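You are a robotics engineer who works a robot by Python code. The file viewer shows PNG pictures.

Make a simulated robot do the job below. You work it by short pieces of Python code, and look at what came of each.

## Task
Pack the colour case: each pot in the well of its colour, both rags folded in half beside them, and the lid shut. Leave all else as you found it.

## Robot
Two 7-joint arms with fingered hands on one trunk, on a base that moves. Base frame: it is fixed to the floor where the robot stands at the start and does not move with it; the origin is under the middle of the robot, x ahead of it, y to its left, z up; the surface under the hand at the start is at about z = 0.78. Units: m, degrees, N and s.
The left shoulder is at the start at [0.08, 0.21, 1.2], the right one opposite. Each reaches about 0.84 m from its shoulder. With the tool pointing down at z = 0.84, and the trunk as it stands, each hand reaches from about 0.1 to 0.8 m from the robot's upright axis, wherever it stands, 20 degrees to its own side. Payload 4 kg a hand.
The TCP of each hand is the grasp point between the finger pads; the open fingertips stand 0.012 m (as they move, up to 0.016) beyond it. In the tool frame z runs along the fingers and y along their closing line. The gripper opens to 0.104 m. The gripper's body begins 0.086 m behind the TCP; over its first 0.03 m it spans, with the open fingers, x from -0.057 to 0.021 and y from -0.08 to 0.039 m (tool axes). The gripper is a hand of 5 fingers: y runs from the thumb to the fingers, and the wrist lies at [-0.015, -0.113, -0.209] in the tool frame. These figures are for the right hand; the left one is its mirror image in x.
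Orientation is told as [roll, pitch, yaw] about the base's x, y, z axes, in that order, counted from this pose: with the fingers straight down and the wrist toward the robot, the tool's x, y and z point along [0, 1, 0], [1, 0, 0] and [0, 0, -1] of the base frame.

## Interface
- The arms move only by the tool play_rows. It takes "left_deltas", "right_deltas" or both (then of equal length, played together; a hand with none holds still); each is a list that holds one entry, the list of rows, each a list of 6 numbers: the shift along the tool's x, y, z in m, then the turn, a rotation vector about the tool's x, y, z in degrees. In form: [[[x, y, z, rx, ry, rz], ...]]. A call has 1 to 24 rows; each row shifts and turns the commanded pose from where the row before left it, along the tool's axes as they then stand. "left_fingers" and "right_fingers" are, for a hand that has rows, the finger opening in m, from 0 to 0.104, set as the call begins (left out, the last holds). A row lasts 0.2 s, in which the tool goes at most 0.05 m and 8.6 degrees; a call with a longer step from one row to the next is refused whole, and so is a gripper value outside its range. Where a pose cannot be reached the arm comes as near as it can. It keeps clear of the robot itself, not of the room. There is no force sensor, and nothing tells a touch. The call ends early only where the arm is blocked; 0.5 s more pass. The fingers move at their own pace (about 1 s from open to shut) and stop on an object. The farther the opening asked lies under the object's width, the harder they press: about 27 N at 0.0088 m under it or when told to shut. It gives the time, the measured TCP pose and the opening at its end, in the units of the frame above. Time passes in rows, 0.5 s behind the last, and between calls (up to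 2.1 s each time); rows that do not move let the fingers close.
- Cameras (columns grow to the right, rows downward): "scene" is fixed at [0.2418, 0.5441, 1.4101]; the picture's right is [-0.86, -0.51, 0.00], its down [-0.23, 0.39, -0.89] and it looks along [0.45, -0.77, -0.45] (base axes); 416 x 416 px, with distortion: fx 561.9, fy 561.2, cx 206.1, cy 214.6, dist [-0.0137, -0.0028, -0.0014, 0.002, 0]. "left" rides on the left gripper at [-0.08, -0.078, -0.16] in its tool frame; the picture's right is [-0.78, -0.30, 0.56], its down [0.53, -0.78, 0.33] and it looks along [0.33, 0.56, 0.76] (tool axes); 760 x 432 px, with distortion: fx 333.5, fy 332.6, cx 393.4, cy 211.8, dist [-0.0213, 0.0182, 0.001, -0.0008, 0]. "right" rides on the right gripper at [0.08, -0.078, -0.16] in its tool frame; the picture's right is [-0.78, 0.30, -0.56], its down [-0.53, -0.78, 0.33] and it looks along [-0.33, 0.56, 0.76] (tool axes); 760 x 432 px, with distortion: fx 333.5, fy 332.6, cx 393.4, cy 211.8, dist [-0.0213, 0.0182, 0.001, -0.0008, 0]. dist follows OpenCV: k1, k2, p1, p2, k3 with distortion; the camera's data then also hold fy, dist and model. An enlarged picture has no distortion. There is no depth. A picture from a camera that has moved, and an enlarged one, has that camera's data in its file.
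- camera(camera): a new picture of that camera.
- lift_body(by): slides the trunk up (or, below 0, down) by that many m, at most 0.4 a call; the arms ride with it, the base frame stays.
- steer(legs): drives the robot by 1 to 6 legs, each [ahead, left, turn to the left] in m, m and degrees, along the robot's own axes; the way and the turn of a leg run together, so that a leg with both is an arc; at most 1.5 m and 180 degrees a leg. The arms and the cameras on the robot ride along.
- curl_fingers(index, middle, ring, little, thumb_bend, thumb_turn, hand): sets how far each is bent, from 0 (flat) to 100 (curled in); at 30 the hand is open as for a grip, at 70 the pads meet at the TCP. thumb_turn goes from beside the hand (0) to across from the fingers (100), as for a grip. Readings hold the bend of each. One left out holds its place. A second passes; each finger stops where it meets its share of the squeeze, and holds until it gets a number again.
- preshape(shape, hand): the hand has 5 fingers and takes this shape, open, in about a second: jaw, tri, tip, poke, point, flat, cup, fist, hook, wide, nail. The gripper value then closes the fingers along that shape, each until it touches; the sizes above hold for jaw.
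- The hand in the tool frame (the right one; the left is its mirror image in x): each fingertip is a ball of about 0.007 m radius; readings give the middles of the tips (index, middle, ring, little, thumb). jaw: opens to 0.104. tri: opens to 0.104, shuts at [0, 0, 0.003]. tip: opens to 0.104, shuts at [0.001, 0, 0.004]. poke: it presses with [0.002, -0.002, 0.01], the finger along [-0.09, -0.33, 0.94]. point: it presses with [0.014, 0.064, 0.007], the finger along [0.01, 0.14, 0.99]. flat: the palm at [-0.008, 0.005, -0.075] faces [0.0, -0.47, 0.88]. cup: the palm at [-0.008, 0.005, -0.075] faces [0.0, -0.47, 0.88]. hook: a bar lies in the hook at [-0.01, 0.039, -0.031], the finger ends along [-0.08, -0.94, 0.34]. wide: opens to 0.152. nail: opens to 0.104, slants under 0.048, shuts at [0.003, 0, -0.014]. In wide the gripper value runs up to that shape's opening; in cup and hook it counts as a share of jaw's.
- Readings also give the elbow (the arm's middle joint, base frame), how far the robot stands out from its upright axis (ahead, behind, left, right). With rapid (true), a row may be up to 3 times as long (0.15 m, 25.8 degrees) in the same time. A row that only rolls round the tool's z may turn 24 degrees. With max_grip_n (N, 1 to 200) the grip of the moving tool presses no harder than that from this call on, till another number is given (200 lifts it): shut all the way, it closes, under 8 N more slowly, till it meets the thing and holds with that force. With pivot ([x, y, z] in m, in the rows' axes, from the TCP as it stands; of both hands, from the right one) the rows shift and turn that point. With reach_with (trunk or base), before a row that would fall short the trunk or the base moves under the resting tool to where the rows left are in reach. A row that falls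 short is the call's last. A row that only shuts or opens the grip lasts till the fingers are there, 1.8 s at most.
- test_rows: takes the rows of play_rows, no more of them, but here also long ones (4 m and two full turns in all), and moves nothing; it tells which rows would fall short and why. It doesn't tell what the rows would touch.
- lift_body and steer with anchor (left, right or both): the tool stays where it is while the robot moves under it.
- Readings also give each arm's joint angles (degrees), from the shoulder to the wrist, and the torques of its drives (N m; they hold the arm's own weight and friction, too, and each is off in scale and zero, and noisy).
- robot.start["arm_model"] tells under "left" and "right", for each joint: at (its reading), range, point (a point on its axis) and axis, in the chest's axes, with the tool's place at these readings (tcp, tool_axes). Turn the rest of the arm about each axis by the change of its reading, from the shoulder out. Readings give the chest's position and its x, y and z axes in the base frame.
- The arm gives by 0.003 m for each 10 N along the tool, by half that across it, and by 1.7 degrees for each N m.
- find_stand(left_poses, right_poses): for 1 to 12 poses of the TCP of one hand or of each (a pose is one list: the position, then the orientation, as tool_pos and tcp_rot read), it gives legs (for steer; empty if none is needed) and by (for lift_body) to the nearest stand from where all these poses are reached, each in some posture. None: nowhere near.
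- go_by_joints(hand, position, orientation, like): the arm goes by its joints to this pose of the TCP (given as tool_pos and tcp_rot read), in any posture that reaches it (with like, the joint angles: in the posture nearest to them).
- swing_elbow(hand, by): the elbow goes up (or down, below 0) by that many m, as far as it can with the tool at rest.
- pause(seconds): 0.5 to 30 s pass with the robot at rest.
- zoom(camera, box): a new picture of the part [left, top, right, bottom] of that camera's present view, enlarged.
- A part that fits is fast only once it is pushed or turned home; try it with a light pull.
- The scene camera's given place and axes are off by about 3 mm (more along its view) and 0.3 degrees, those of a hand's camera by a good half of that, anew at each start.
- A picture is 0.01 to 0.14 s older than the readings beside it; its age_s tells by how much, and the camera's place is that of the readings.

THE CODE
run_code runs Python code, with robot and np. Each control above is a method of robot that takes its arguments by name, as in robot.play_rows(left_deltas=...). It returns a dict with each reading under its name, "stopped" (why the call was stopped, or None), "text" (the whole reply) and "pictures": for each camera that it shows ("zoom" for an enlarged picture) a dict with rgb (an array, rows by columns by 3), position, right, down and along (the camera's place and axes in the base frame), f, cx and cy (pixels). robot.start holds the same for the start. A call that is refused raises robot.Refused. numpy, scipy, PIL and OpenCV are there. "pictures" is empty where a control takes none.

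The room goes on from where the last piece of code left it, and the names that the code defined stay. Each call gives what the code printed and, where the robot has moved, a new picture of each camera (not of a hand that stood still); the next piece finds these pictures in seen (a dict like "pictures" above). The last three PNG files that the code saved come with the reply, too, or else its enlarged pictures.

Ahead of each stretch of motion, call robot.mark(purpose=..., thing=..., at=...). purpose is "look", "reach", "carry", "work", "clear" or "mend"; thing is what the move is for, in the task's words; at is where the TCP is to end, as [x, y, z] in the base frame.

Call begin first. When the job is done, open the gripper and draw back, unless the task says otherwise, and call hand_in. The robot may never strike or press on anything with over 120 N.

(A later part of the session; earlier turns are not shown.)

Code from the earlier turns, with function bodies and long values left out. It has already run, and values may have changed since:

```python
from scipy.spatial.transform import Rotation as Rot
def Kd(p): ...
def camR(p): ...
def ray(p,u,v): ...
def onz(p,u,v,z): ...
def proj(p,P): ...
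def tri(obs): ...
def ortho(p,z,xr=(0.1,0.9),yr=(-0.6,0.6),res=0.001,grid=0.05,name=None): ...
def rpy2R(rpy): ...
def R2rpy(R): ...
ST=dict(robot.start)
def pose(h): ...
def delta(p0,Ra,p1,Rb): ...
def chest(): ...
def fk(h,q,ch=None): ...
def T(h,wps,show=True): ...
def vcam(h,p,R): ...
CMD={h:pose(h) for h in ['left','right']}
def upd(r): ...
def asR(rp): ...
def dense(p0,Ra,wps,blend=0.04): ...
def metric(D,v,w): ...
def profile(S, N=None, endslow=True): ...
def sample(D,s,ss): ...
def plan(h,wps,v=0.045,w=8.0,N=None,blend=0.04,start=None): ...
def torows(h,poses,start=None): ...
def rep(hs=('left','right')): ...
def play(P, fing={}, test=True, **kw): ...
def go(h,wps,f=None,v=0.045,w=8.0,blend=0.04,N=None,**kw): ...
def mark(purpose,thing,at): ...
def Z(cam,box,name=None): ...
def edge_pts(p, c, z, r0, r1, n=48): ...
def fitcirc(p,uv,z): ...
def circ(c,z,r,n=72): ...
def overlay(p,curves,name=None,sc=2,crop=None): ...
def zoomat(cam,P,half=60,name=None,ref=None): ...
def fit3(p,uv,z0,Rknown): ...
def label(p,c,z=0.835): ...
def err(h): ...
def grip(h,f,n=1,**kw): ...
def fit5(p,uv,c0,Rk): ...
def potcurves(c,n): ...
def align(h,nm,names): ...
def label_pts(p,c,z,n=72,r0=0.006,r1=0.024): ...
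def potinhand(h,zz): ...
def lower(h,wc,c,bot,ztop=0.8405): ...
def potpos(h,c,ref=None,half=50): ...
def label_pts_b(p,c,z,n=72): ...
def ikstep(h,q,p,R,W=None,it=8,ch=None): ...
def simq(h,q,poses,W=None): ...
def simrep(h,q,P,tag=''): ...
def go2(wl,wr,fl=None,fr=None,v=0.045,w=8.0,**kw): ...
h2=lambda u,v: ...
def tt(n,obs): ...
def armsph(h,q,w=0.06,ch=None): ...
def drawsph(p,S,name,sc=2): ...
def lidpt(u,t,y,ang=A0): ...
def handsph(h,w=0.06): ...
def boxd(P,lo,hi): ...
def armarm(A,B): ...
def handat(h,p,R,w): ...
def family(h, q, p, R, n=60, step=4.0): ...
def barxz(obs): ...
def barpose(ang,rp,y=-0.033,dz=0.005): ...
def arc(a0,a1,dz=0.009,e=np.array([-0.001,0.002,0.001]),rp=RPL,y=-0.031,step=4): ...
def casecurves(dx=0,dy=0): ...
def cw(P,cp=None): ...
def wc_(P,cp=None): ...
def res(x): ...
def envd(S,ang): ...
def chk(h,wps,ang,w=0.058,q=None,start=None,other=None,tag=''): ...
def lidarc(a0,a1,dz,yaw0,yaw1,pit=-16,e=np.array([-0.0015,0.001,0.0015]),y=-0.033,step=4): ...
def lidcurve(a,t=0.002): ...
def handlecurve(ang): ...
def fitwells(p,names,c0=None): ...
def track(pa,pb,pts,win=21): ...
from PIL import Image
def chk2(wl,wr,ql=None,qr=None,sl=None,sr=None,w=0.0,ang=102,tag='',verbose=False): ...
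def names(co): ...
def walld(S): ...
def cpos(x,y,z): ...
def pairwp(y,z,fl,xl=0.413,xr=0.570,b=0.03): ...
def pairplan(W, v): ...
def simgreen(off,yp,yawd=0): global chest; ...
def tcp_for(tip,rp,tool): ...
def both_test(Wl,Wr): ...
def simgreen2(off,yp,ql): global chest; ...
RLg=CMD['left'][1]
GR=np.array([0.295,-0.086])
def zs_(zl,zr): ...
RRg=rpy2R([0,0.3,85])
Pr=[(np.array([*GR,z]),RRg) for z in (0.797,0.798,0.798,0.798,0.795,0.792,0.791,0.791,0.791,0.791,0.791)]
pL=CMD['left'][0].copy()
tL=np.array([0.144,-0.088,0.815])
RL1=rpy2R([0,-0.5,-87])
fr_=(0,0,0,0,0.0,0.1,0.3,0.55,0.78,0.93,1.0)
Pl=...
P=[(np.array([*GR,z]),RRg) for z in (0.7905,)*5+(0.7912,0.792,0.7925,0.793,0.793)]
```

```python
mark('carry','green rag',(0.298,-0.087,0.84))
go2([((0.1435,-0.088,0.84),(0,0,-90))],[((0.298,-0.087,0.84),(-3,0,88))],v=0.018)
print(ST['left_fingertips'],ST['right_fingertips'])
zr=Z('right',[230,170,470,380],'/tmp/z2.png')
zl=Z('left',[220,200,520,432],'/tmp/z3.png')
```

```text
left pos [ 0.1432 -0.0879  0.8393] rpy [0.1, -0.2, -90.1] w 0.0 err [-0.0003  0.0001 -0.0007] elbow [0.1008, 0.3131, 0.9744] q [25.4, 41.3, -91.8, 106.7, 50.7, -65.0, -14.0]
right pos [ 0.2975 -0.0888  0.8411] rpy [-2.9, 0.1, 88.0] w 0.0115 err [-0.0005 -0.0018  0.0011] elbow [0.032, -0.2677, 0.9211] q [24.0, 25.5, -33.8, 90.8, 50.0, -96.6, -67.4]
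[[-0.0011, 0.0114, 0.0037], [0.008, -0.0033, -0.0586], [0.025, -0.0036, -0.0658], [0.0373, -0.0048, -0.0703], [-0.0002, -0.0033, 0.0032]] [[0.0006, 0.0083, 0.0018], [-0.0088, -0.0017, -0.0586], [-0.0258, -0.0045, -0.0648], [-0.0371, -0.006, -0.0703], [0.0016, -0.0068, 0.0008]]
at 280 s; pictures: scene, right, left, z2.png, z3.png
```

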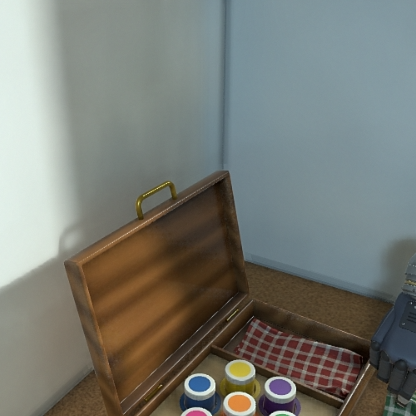

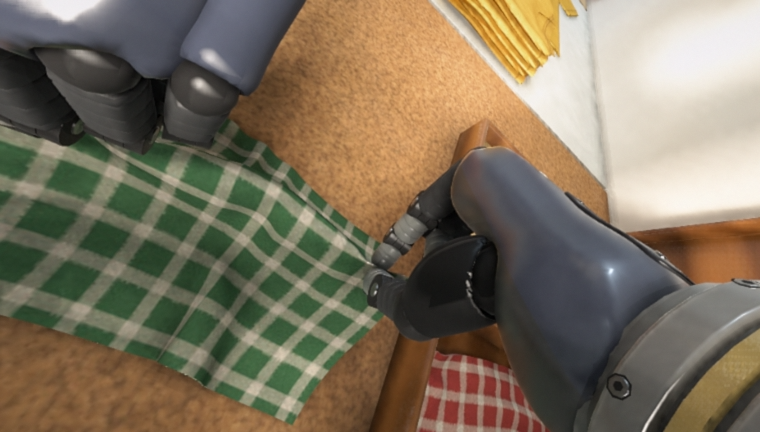

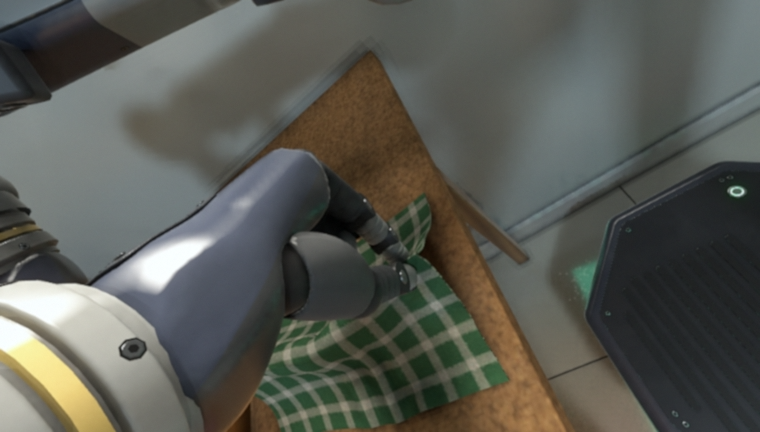

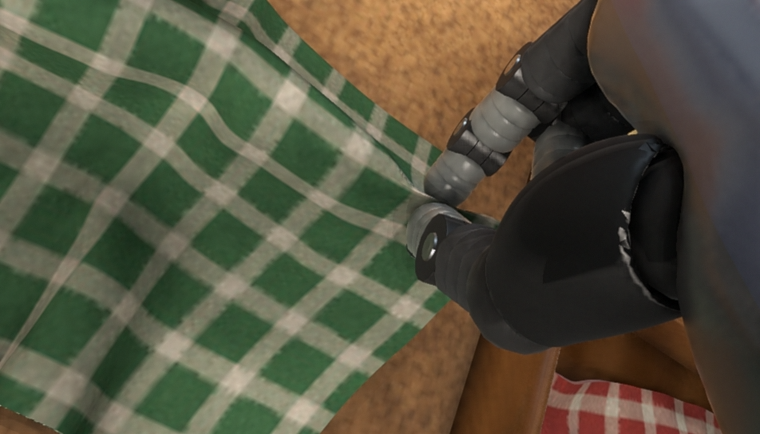

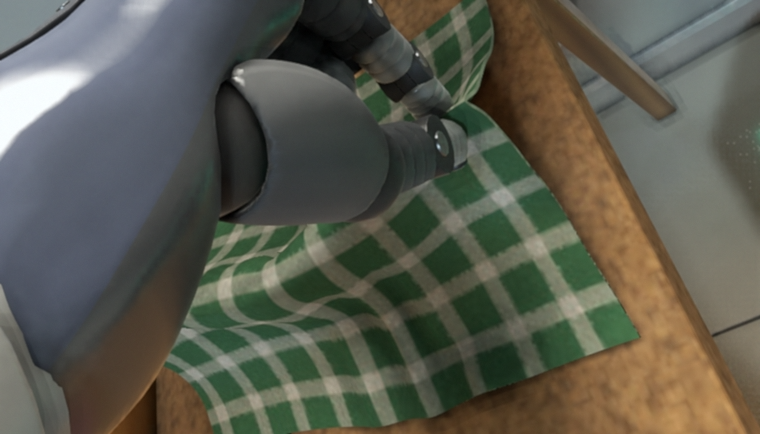

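```python
off=np.array([-0.147,0,0])
hl,hr=pairwp(-0.045,0.955,0.7,0.413,0.572)
W=[(((0.155,-0.083,0.925),(0,-5,-91),0.04),((0.313,-0.085,0.925),(-8,2,88),0.04)),((hl[0]+off,hl[1]),(hr[0]+off,hr[1]))]
S=chk2([w[0] for w in W],[w[1] for w in W],tag='lift')
mark('carry','green rag',W[-1][0][0])
Pl,Pr=pairplan(W,0.03)
play({'left':Pl,'right':Pr}); rep()
for q_ in family('right',np.array(ST['right_joint angles']),*CMD['right'],n=20)[:21:4]: print(q_.round(0),fk('right',q_)[2][3].round(3))
zr=Z('right',[0,0,480,380],'/tmp/z2.png')
zl=Z('left',[220,200,560,432],'/tmp/z3.png')
```

```text
lift qL [ 33.  50. -70.  98.  87. -69. -43.] qR [ 11.  50. -35.  82.  46. -92. -60.] elb [0.11 0.35 1.  ] [ 0.15 -0.27  1.  ] 
    {'L': {'back': 0.41, 'right': 0.247, 'table': 0.054, 'case': 0.157, 'lid': 0.325}, 'R': {'back': 0.299, 'right': 0.029, 'table': 0.054, 'case': 0.051, 'lid': 0.188}} arms 0.046 miss [np.float64(0.0), np.float64(0.0)]
left pos [ 0.2526 -0.0471  0.9545] rpy [0.1, -17.6, -93.1] w 0.0 err [-0.0013 -0.0019 -0.0005] elbow [0.1107, 0.3466, 1.0019] q [32.9, 49.3, -69.6, 98.9, 85.5, -69.4, -42.4]
right pos [ 0.4134 -0.0537  0.9542] rpy [-20.2, 8.1, 87.0] w 0.0115 err [ 0.0007 -0.0002 -0.0008] elbow [0.1456, -0.2669, 0.9944] q [12.0, 49.7, -35.0, 83.1, 46.1, -91.5, -59.9]
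[ -24.   47.   21.   82.   11. -104.  -84.] [ 0.118 -0.12   0.982]
[ -17.   45.   10.   82.   19. -103.  -78.] [ 0.122 -0.149  0.976]
[  -9.   45.   -2.   82.   26. -101.  -74.] [ 0.128 -0.178  0.975]
[ -2.  46. -13.  82.  32. -98. -69.] [ 0.133 -0.207  0.978]
[  5.  47. -24.  82.  39. -95. -64.] [ 0.139 -0.236  0.985]
[ 12.  50. -35.  82.  46. -91. -60.] [ 0.145 -0.266  0.997]
at 283 s; pictures: scene, right, left, z2.png, z3.png
```

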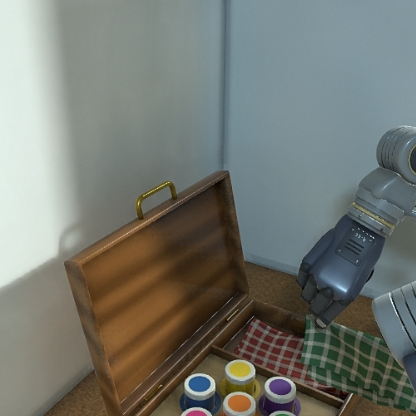

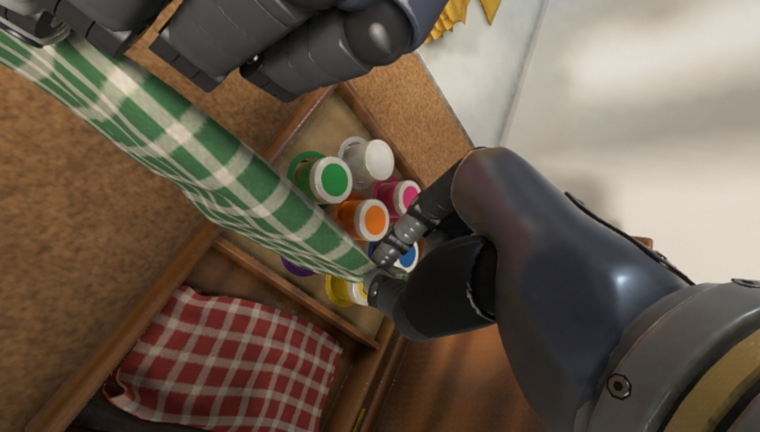

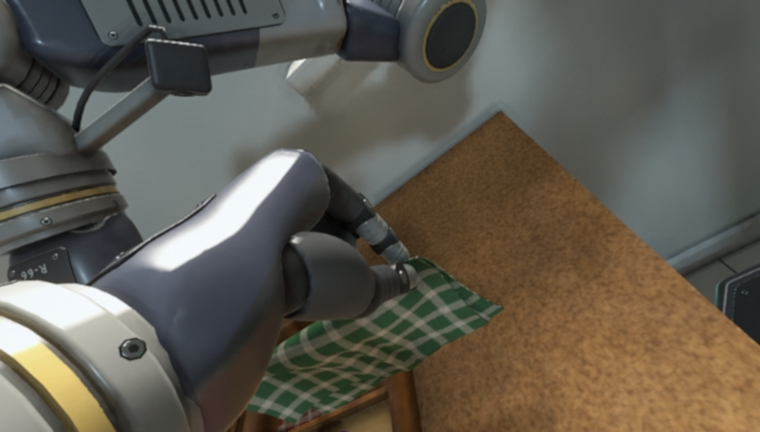

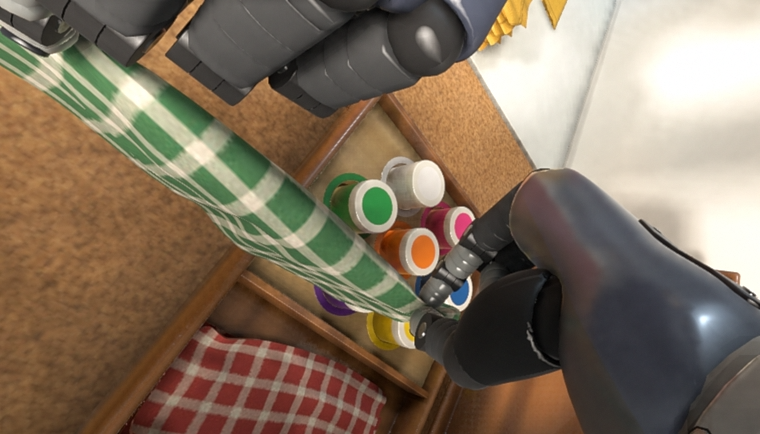

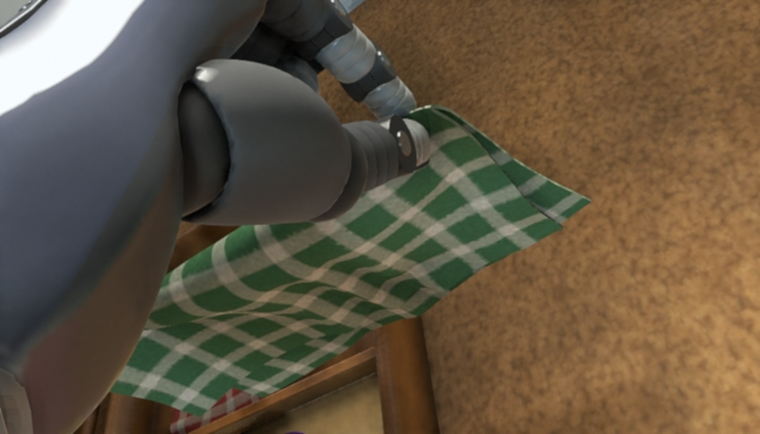

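```python
mark('carry','green rag',hl[0])
upd(robot.swing_elbow(hand='right',by=-0.015))
r=upd(robot.steer(legs=[[0.147,0,0]])); print(r['stopped'],ST['robot x, y, heading'],ST['chest position'])
for h in ('left','right'): CMD[h]=pose(h)
rep()
for h in ('left','right'): print(wc_(CMD[h][0][None]).round(4))
zs=Z('scene',[190,260,360,416],'/tmp/z1.png')
zl=Z('left',[220,200,560,432],'/tmp/z3.png')
zr=Z('right',[0,0,480,432],'/tmp/z2.png')
```

```text
None [0.0048, 0.0006, -0.3] [0.0045, 0.0004, 1.2006]
left pos [ 0.4004 -0.0465  0.9528] rpy [0.0, -17.5, -93.3] w 0.0 err [0. 0. 0.] elbow [0.259, 0.3482, 1.0032] q [33.2, 49.9, -70.4, 98.9, 85.9, -68.7, -42.4]
right pos [ 0.5617 -0.0556  0.9553] rpy [-20.1, 8.1, 86.8] w 0.0115 err [0. 0. 0.] elbow [0.2851, -0.2415, 0.9817] q [6.1, 47.2, -25.2, 83.1, 40.1, -95.1, -63.6]
[[ 0.4125 -0.0463  0.9528]]
[[ 0.5741 -0.047   0.9553]]
at 287 s; pictures: scene, right, left, z1.png, z3.png, z2.png
```

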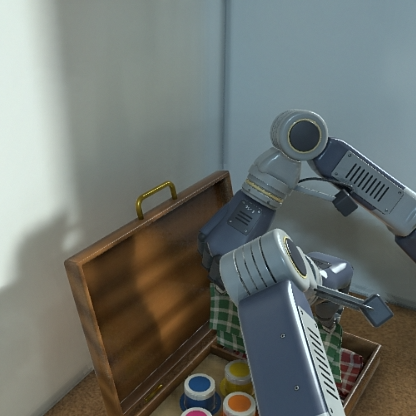

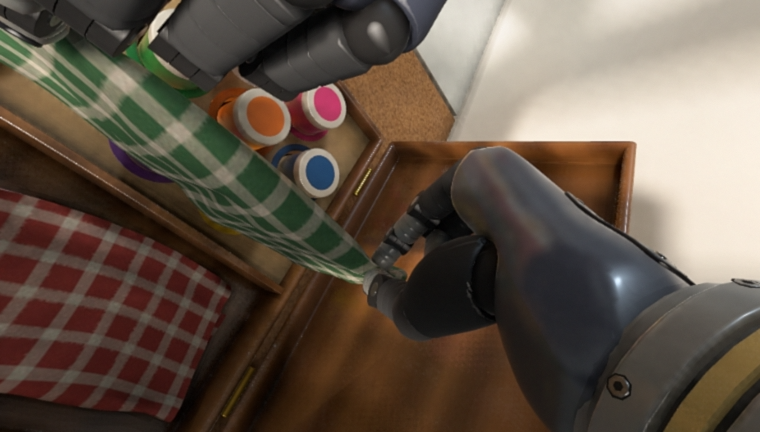

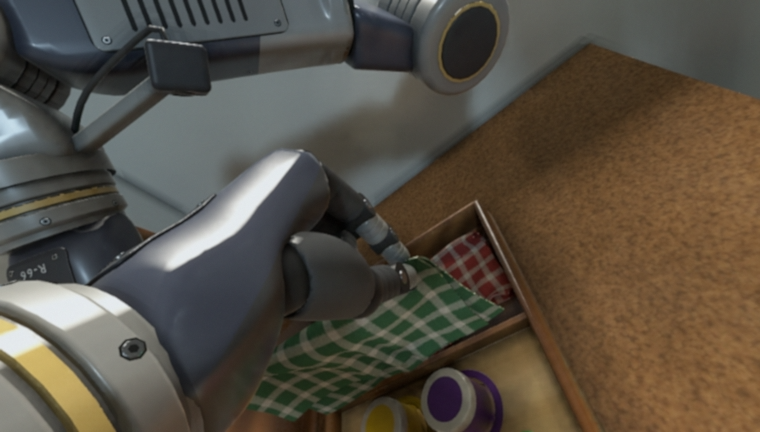

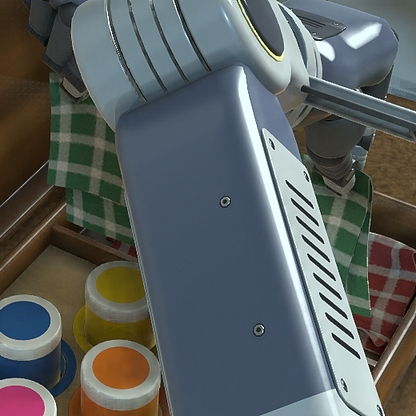

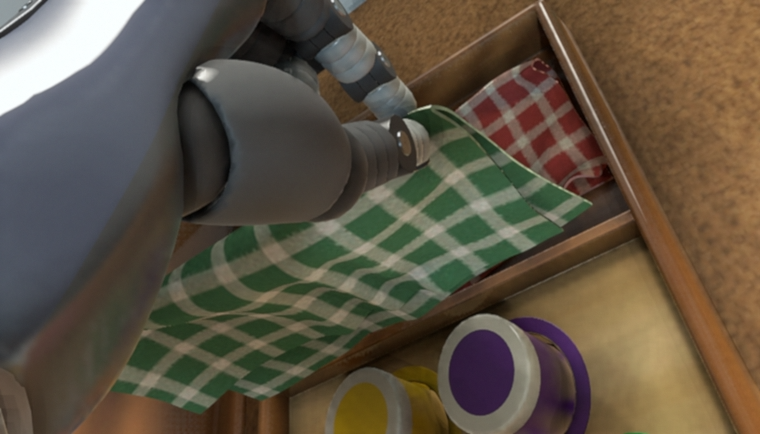

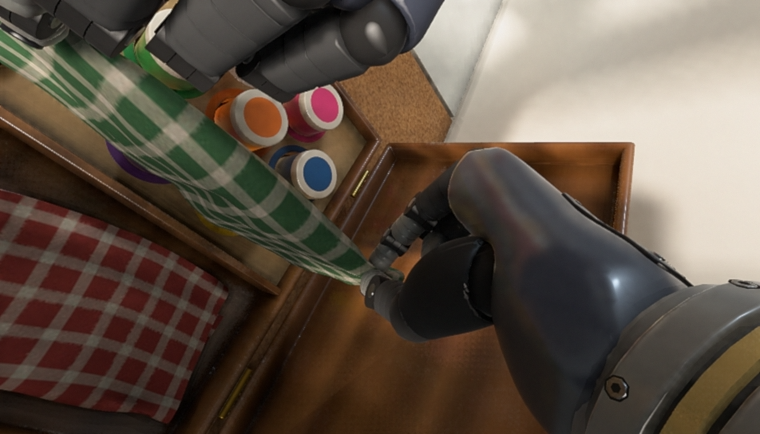

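```python
for nm,a,b in [('far front',(50,185),(200,412)),('far back',(65,220),(260,398)),('near A',(370,315),(562,230)),('near B',(370,315),(592,203))]:
    X,e_=tri([(zs,*a),(zl,*b)]); print(nm,wc_(X[None]).round(4),np.round(e_,4))
for uv in ((562,230),(592,203)):
    o,r_=ray(zl,*uv); print([wc_((o+r_*(z-o[2])/r_[2])[None])[0].round(3) for z in (0.85,0.86,0.87)])
Z('scene',[200,270,270,370],'/tmp/z1.png'); Z('left',[235,340,400,432],'/tmp/z2.png'); Z('left',[400,245,520,335],'/tmp/z3.png')
```

```text
far front [[ 0.5893 -0.0327  0.88  ]] [0.001 0.001]
far back [[ 0.5851 -0.0436  0.8472]] [0.0009 0.0009]
near A [[ 0.3901 -0.0324  0.8831]] [0.0072 0.0072]
near B [[ 0.3879 -0.0475  0.8665]] [0.0003 0.0003]
[array([ 0.408, -0.052,  0.85 ]), array([ 0.405, -0.047,  0.86 ]), array([ 0.402, -0.041,  0.87 ])]
[array([ 0.392, -0.057,  0.85 ]), array([ 0.39 , -0.051,  0.86 ]), array([ 0.387, -0.045,  0.87 ])]
at 289 s; pictures: z1.png, z2.png, z3.png
```

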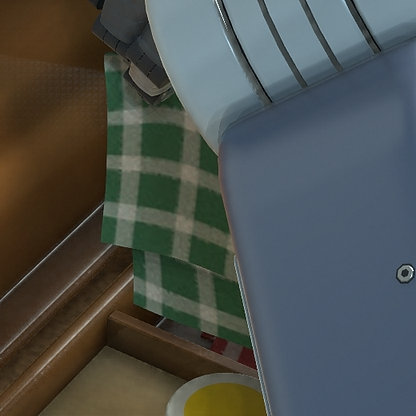

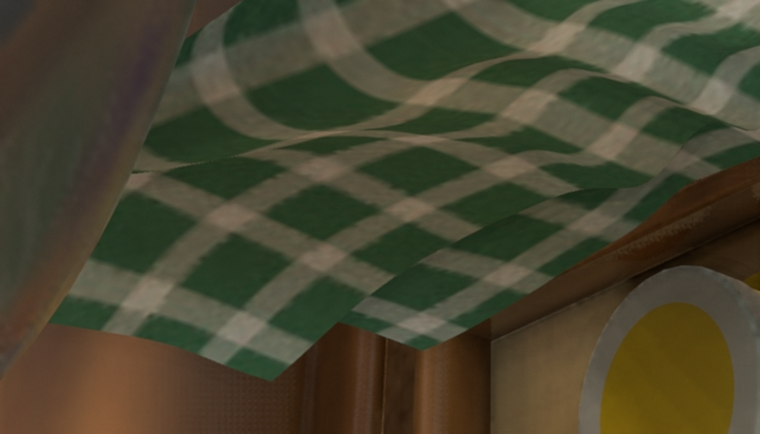

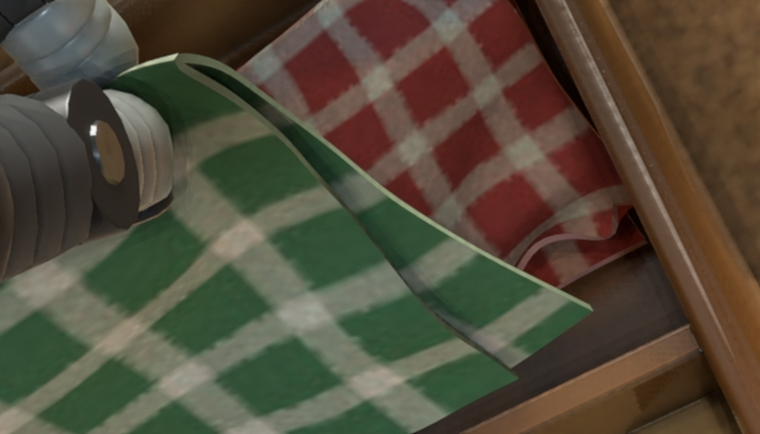

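```python
def pw(yl,zl,yr,zr,f=1.0,b=0.008,xl=0.417,xr=0.575):
    return (cpos(xl,yl,zl),(0,-25*f,-93),b),(cpos(xr,yr,zr),(-22,12*f,87),b)
W3=[pw(-0.080,0.935,-0.080,0.94,0.8,0.015),pw(-0.080,0.886,-0.080,0.897,0.9),pw(-0.085,0.876,-0.086,0.887,0.92,0.004),pw(-0.090,0.868,-0.084,0.866,0.95)]
W4=[pw(-0.158,0.817,-0.139,0.816)]
S=chk2([w[0] for w in W3+W4],[w[1] for w in W3+W4],tag='lay')
for w in W3+W4:
    print(walld(handat('left',w[0][0],rpy2R(w[0][1]),0.0)),walld(handat('right',w[1][0],rpy2R(w[1][1]),0.0)))
mark('carry','green rag',W4[-1][0][0])
Pl,Pr=pairplan(W3,0.014)
play({'left':Pl,'right':Pr}); rep()
Z('left',[220,200,560,432],'/tmp/z3.png'); Z('right',[100,80,480,400],'/tmp/z2.png'); Z('scene',[190,280,380,416],'/tmp/z1.png')
```

```text
lay qL [ 15.  36. -71.  74.  88. -48. -65.] qR [ 18.  31. -27.  78.  36. -82. -86.] elb [0.24 0.27 0.96] [ 0.21 -0.26  0.94] 
    {'L': {'back': 0.261, 'right': 0.197, 'table': 0.02, 'case': -0.022, 'lid': 0.147}, 'R': {'back': 0.15, 'right': 0.043, 'table': 0.018, 'case': -0.024, 'lid': 0.014}} arms 0.037 miss [np.float64(0.0), np.float64(0.0)]
{'outer': 0.149, 'front': 0.102, 'rear': 0.199, 'div': 0.106, 'pots': 0.086, 'floor': 0.135} {'outer': 0.152, 'front': 0.203, 'rear': 0.104, 'div': 0.109, 'pots': 0.088, 'floor': 0.138}
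{'outer': 0.12, 'front': 0.056, 'rear': 0.166, 'div': 0.057, 'pots': 0.041, 'floor': 0.086} {'outer': 0.125, 'front': 0.18, 'rear': 0.064, 'div': 0.066, 'pots': 0.049, 'floor': 0.095}
{'outer': 0.111, 'front': 0.047, 'rear': 0.161, 'div': 0.049, 'pots': 0.038, 'floor': 0.076} {'outer': 0.114, 'front': 0.175, 'rear': 0.055, 'div': 0.058, 'pots': 0.043, 'floor': 0.085}
{'outer': 0.102, 'front': 0.04, 'rear': 0.157, 'div': 0.043, 'pots': 0.036, 'floor': 0.067} {'outer': 0.107, 'front': 0.165, 'rear': 0.035, 'div': 0.037, 'pots': 0.024, 'floor': 0.064}
{'outer': 0.019, 'front': 0.012, 'rear': 0.137, 'div': 0.043, 'pots': 0.035, 'floor': 0.016} {'outer': 0.043, 'front': 0.119, 'rear': 0.01, 'div': 0.032, 'pots': 0.035, 'floor': 0.014}
left pos [ 0.4032 -0.09    0.8693] rpy [0.3, -23.5, -93.0] w 0.0 err [0.0006 0.0003 0.0013] elbow [0.2262, 0.3155, 0.9634] q [30.1, 37.5, -73.9, 87.6, 84.5, -58.6, -58.5]
right pos [ 0.5592 -0.092   0.8645] rpy [-22.1, 11.4, 86.8] w 0.0114 err [-0.0015  0.0006 -0.0015] elbow [0.235, -0.2521, 0.9506] q [11.5, 35.9, -28.1, 81.8, 34.8, -85.8, -74.4]
at 293 s; pictures: scene, right, left, z3.png, z2.png, z1.png
```

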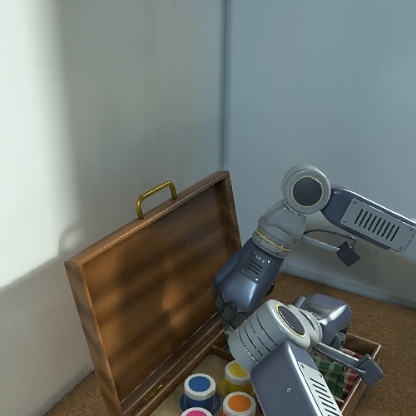

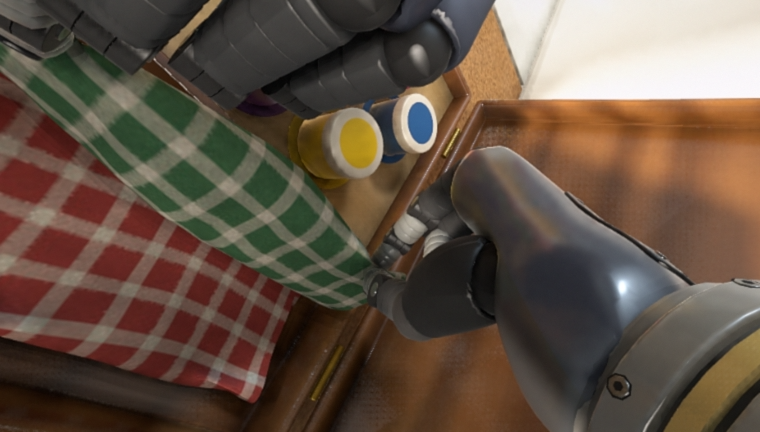

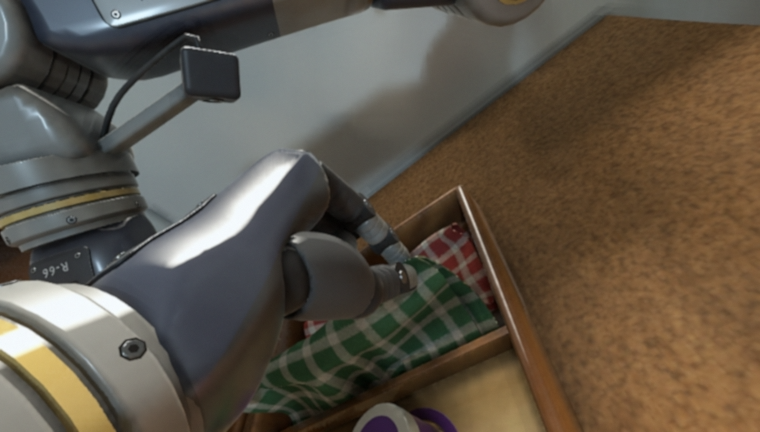

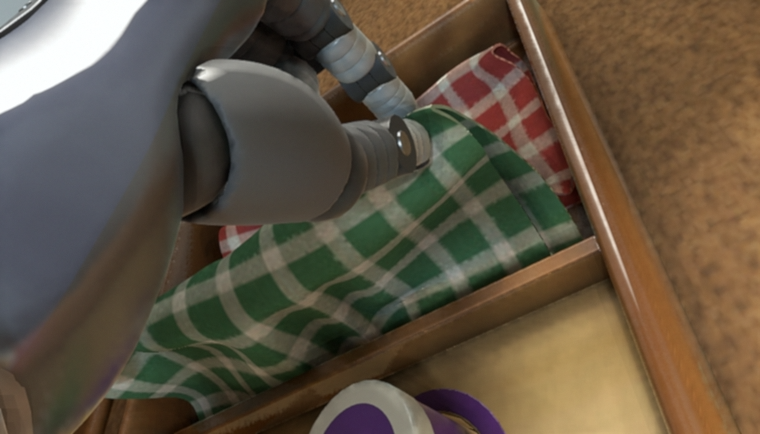

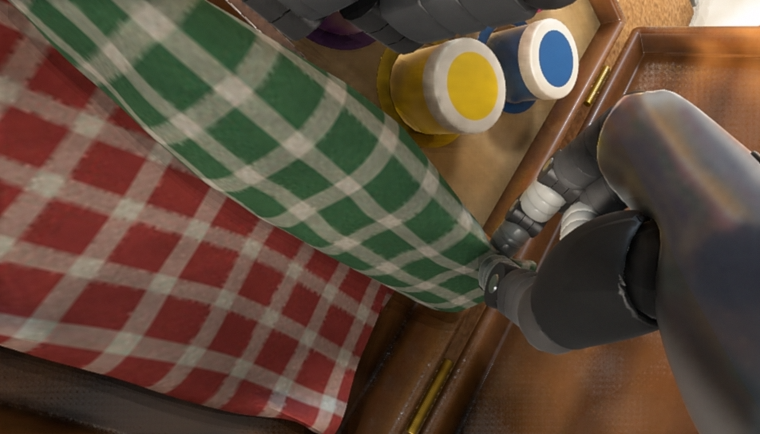

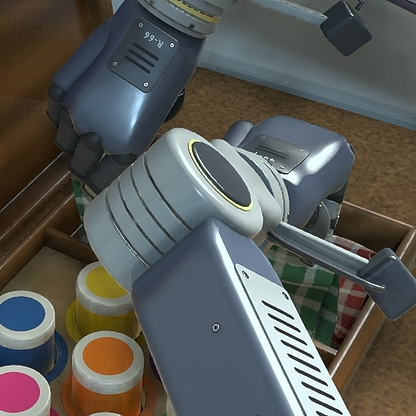

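```python
mark('carry','green rag',W4[-1][0][0])
Pl,Pr=pairplan(W4,0.014)
play({'left':Pl,'right':Pr}); rep()
Z('left',[220,200,560,432],'/tmp/z3.png'); Z('right',[100,60,480,380],'/tmp/z2.png'); Z('scene',[190,280,380,416],'/tmp/z1.png')
```

```text
left pos [ 0.4002 -0.1582  0.8182] rpy [0.2, -24.9, -93.0] w 0.0 err [0.0012 0.     0.0012] elbow [0.2429, 0.2728, 0.9543] q [15.3, 35.9, -71.5, 74.7, 86.6, -47.6, -64.7]
right pos [ 0.5572 -0.149   0.8161] rpy [-22.2, 11.8, 86.8] w 0.0114 err [-0.0006 -0.0015  0.0001] elbow [0.2082, -0.2636, 0.9357] q [18.5, 30.6, -27.0, 78.7, 35.4, -81.9, -85.8]
at 295 s; pictures: scene, right, left, z3.png, z2.png, z1.png
```

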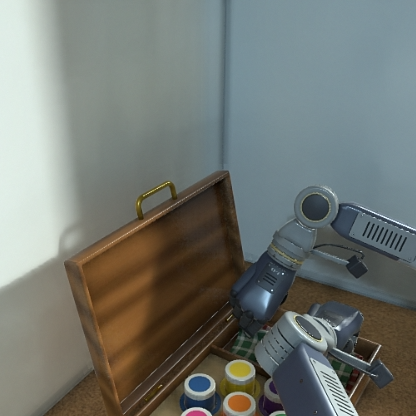

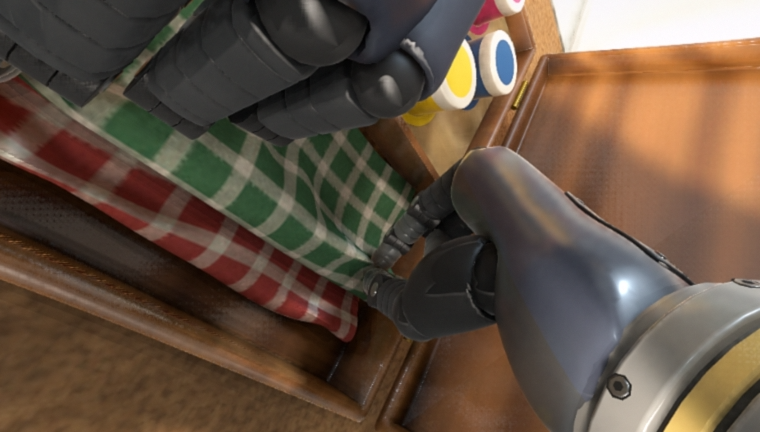

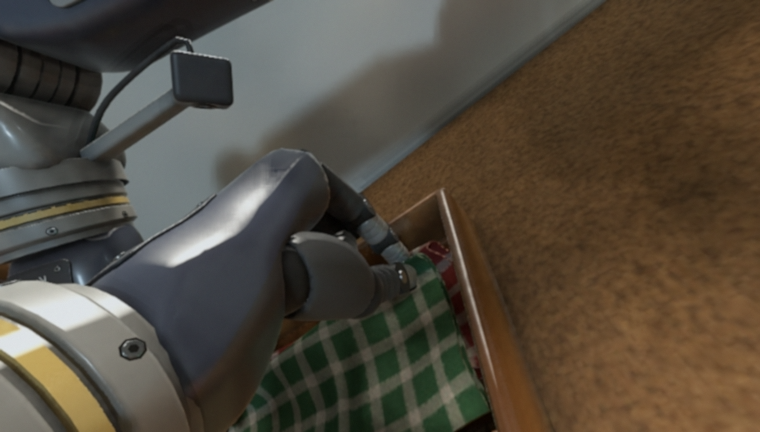

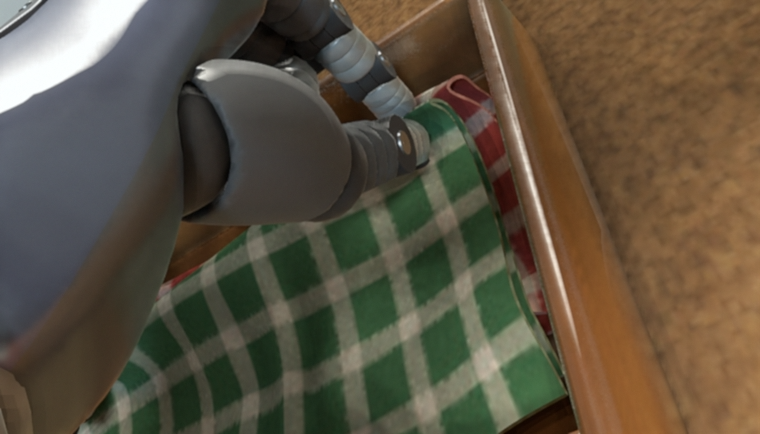

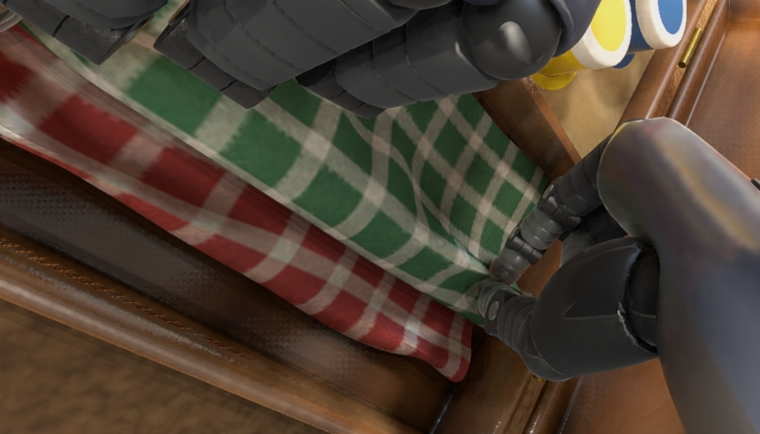

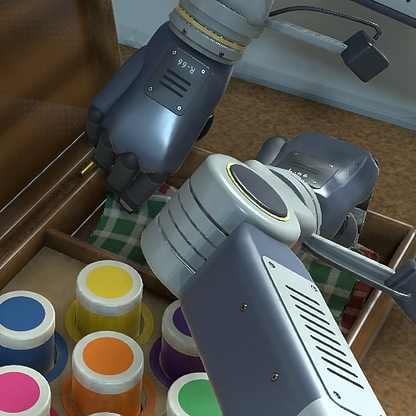

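```python
mark('clear','green rag',cpos(0.417,-0.152,0.836))
seq=[(0.0,0.0),(0.001,0.0005),(0.002,0.001),(0.003,0.002),(0.004,0.004),(0.005,0.009),(0.006,0.015),(0.006,0.019)]
Pl=[(cpos(0.417,-0.158+dy,0.817+dz),CMD['left'][1]) for dy,dz in seq]; Pr=[(cpos(0.574,-0.139+dy*0.3,0.816+dz),CMD['right'][1]) for dy,dz in seq]
play({'left':Pl,'right':Pr},{'left':0.024,'right':0.026}); rep()
Z('left',[260,200,540,400],'/tmp/z3.png'); Z('right',[200,130,480,360],'/tmp/z2.png'); Z('scene',[190,280,380,416],'/tmp/z1.png')
```

```text
left pos [ 0.4004 -0.1519  0.8377] rpy [0.3, -24.9, -93.0] w 0.0221 err [0.0011 0.0004 0.0017] elbow [0.2431, 0.2792, 0.9569] q [17.1, 36.9, -71.5, 78.2, 85.1, -49.4, -61.1]
right pos [ 0.5564 -0.1447  0.8347] rpy [-22.2, 11.9, 86.8] w 0.0246 err [-0.0005  0.001  -0.0003] elbow [0.2125, -0.2635, 0.9365] q [18.1, 31.7, -26.8, 81.2, 35.5, -84.8, -83.8]
at 298 s; pictures: scene, right, left, z3.png, z2.png, z1.png
```

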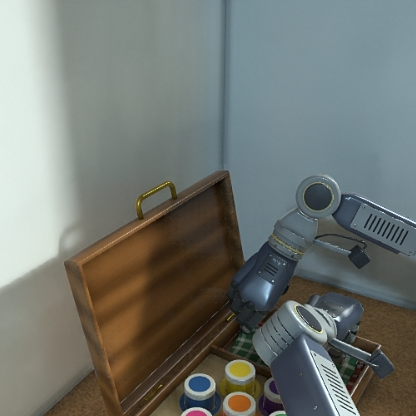

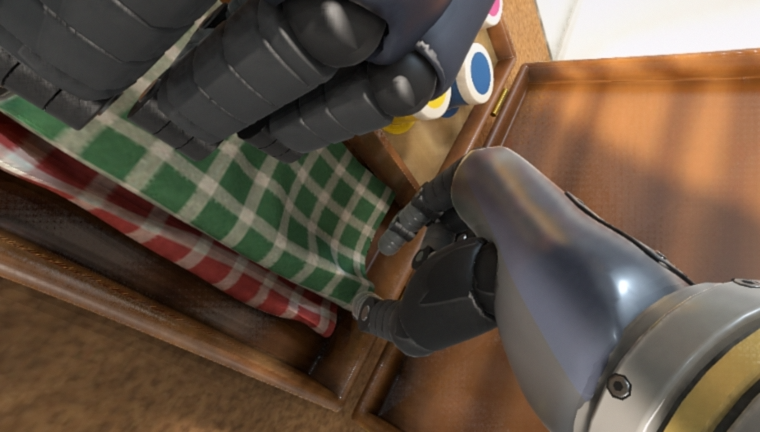

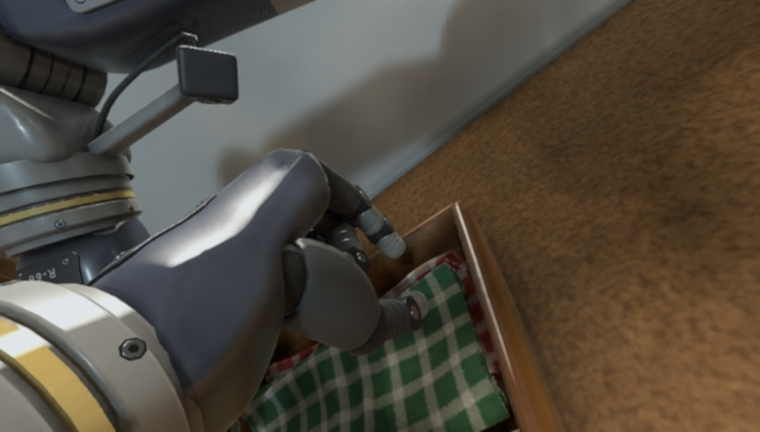

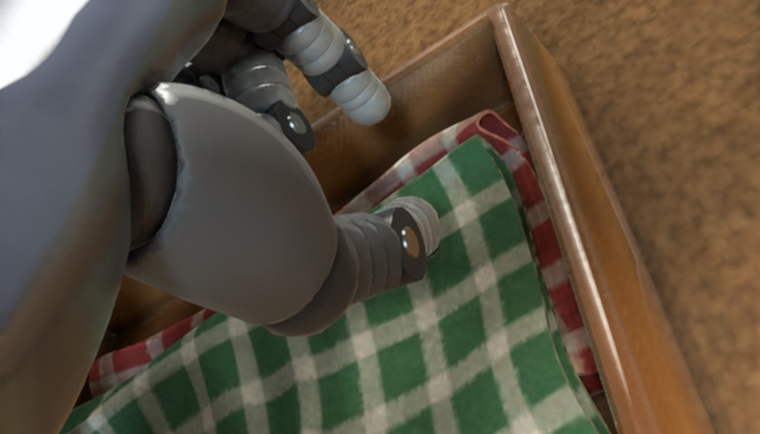

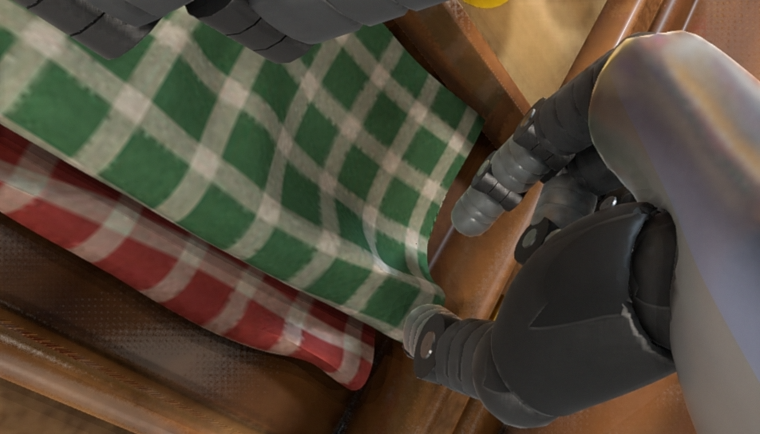

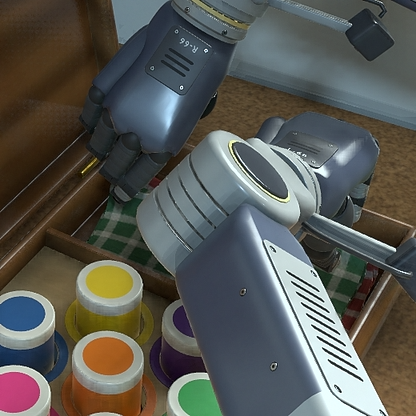

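```python
mark('clear','green rag',cpos(0.410,-0.135,0.875))
go2([(cpos(0.410,-0.135,0.875),(0,-22,-93))],[(cpos(0.566,-0.137,0.856),(-22,12,87))],v=0.02)
Z('left',[220,200,560,432],'/tmp/z3.png'); Z('right',[200,130,480,360],'/tmp/z2.png'); Z('scene',[190,280,380,416],'/tmp/z1.png')
```

```text
left pos [ 0.393  -0.1357  0.8769] rpy [0.2, -21.9, -92.9] w 0.0221 err [-0.0002 -0.0008  0.0019] elbow [0.2562, 0.2944, 0.9717] q [20.6, 41.3, -73.6, 86.7, 80.6, -53.4, -49.4]
right pos [ 0.5501 -0.1451  0.8548] rpy [-22.2, 11.9, 86.8] w 0.0246 err [ 0.0012 -0.     -0.0012] elbow [0.2164, -0.2643, 0.9372] q [18.3, 32.4, -26.6, 84.8, 35.7, -88.4, -81.7]
at 299 s; pictures: scene, right, left, z3.png, z2.png, z1.png
```

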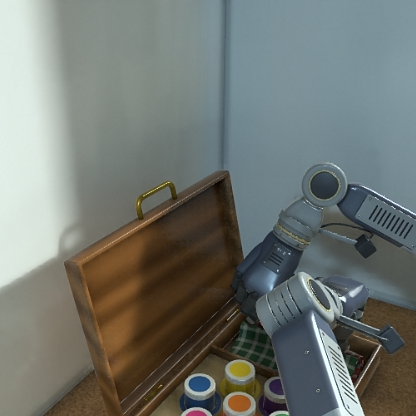

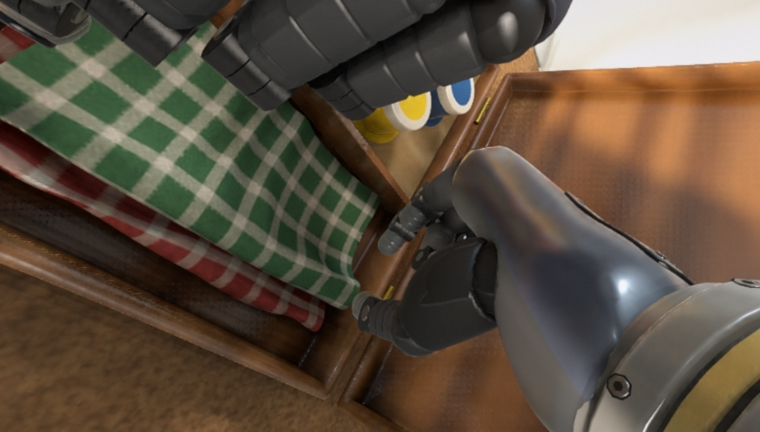

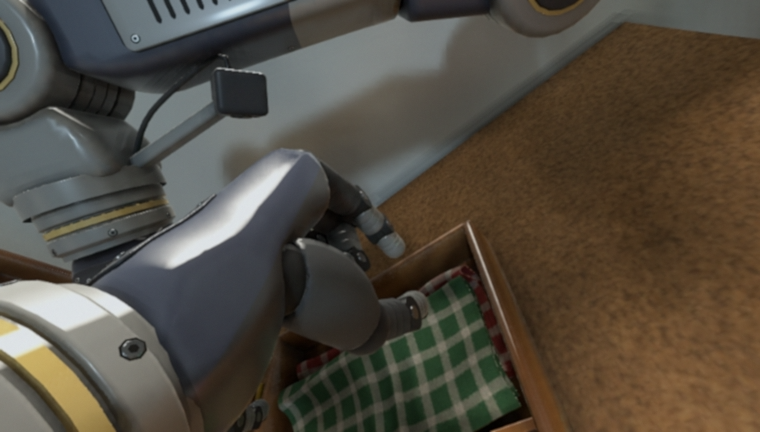

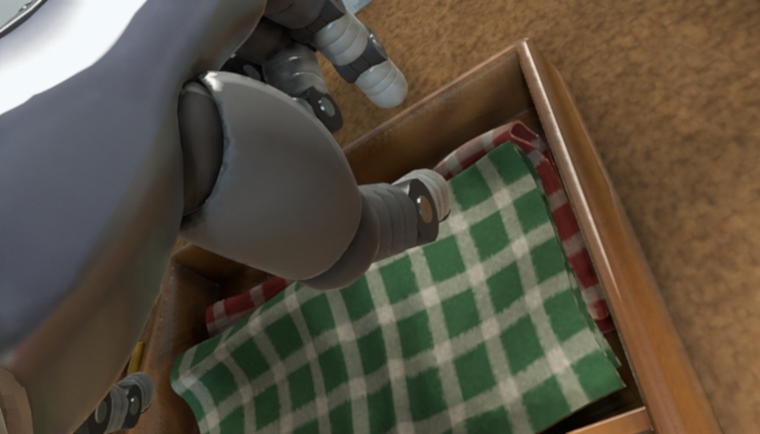

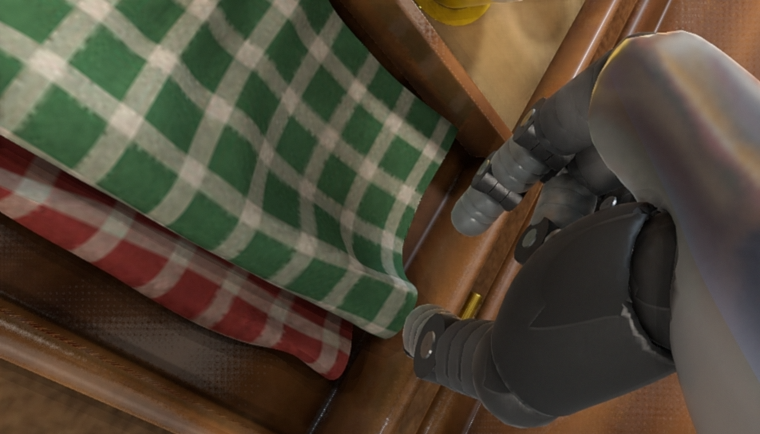

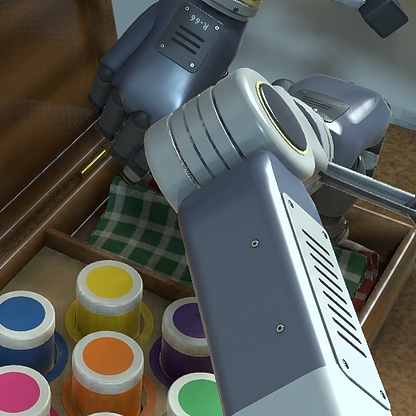

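```python
zr=Z('right',[300,180,420,330],'/tmp/z2.png'); zl=Z('left',[255,350,385,432],'/tmp/z3.png'); zs=Z('scene',[215,305,295,385],'/tmp/z1.png')
print(zr['rgb'].shape,zl['rgb'].shape,zs['rgb'].shape)
```

```text
(434, 760, 3) (434, 760, 3) (416, 416, 3)
at 299 s; pictures: z2.png, z3.png, z1.png
```

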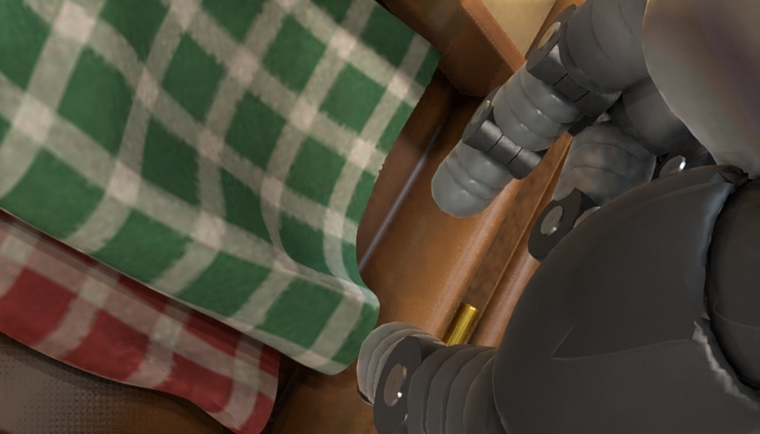

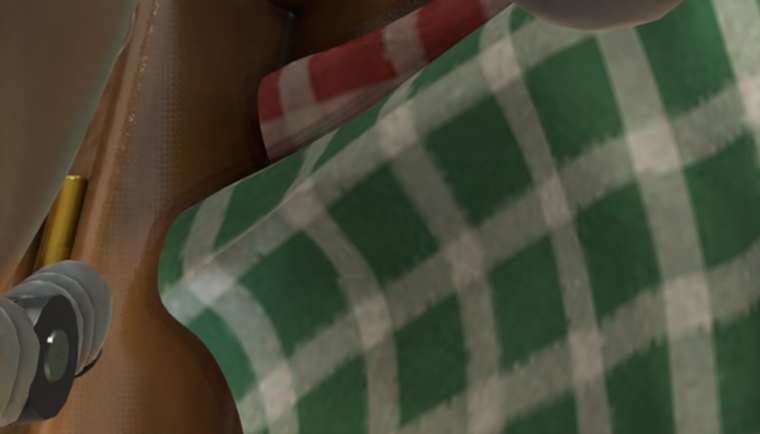

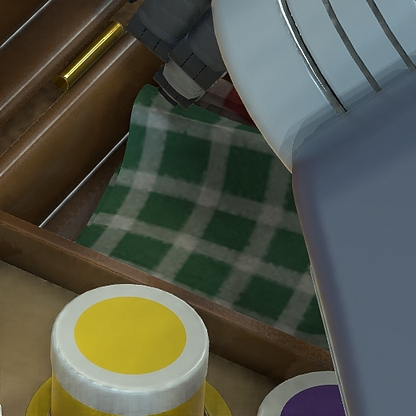

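```python
for nm,obs in [('roll top',[(zr,358,292),(zl,208,283),(zs,158,118)]),('roll top2',[(zr,280,262),(zl,300,207),(zs,222,135)]),('far corner',[(zr,440,52),(zs,75,242)])]:
    X,e_=tri(obs); print(nm,wc_(X[None]).round(4),np.round(e_,4))
pr=robot.camera(camera='right')['pictures']['right']; pl=robot.camera(camera='left')['pictures']['left']
a=ortho(pr,0.796,xr=(0.36,0.61),yr=(-0.22,-0.04),res=0.0005,grid=0.02); b=ortho(pl,0.796,xr=(0.36,0.61),yr=(-0.22,-0.04),res=0.0005,grid=0.02)
Image.fromarray(np.hstack([b,a])).save('/tmp/o1.png')
```

```text
roll top [[ 0.5878 -0.1407  0.8103]] [0.0017 0.0012 0.0005]
roll top2 [[ 0.5662 -0.146   0.8091]] [0.0036 0.0026 0.001 ]
far corner [[ 0.5773 -0.0757  0.8058]] [0.0042 0.0042]
at 299 s; pictures: o1.png
```

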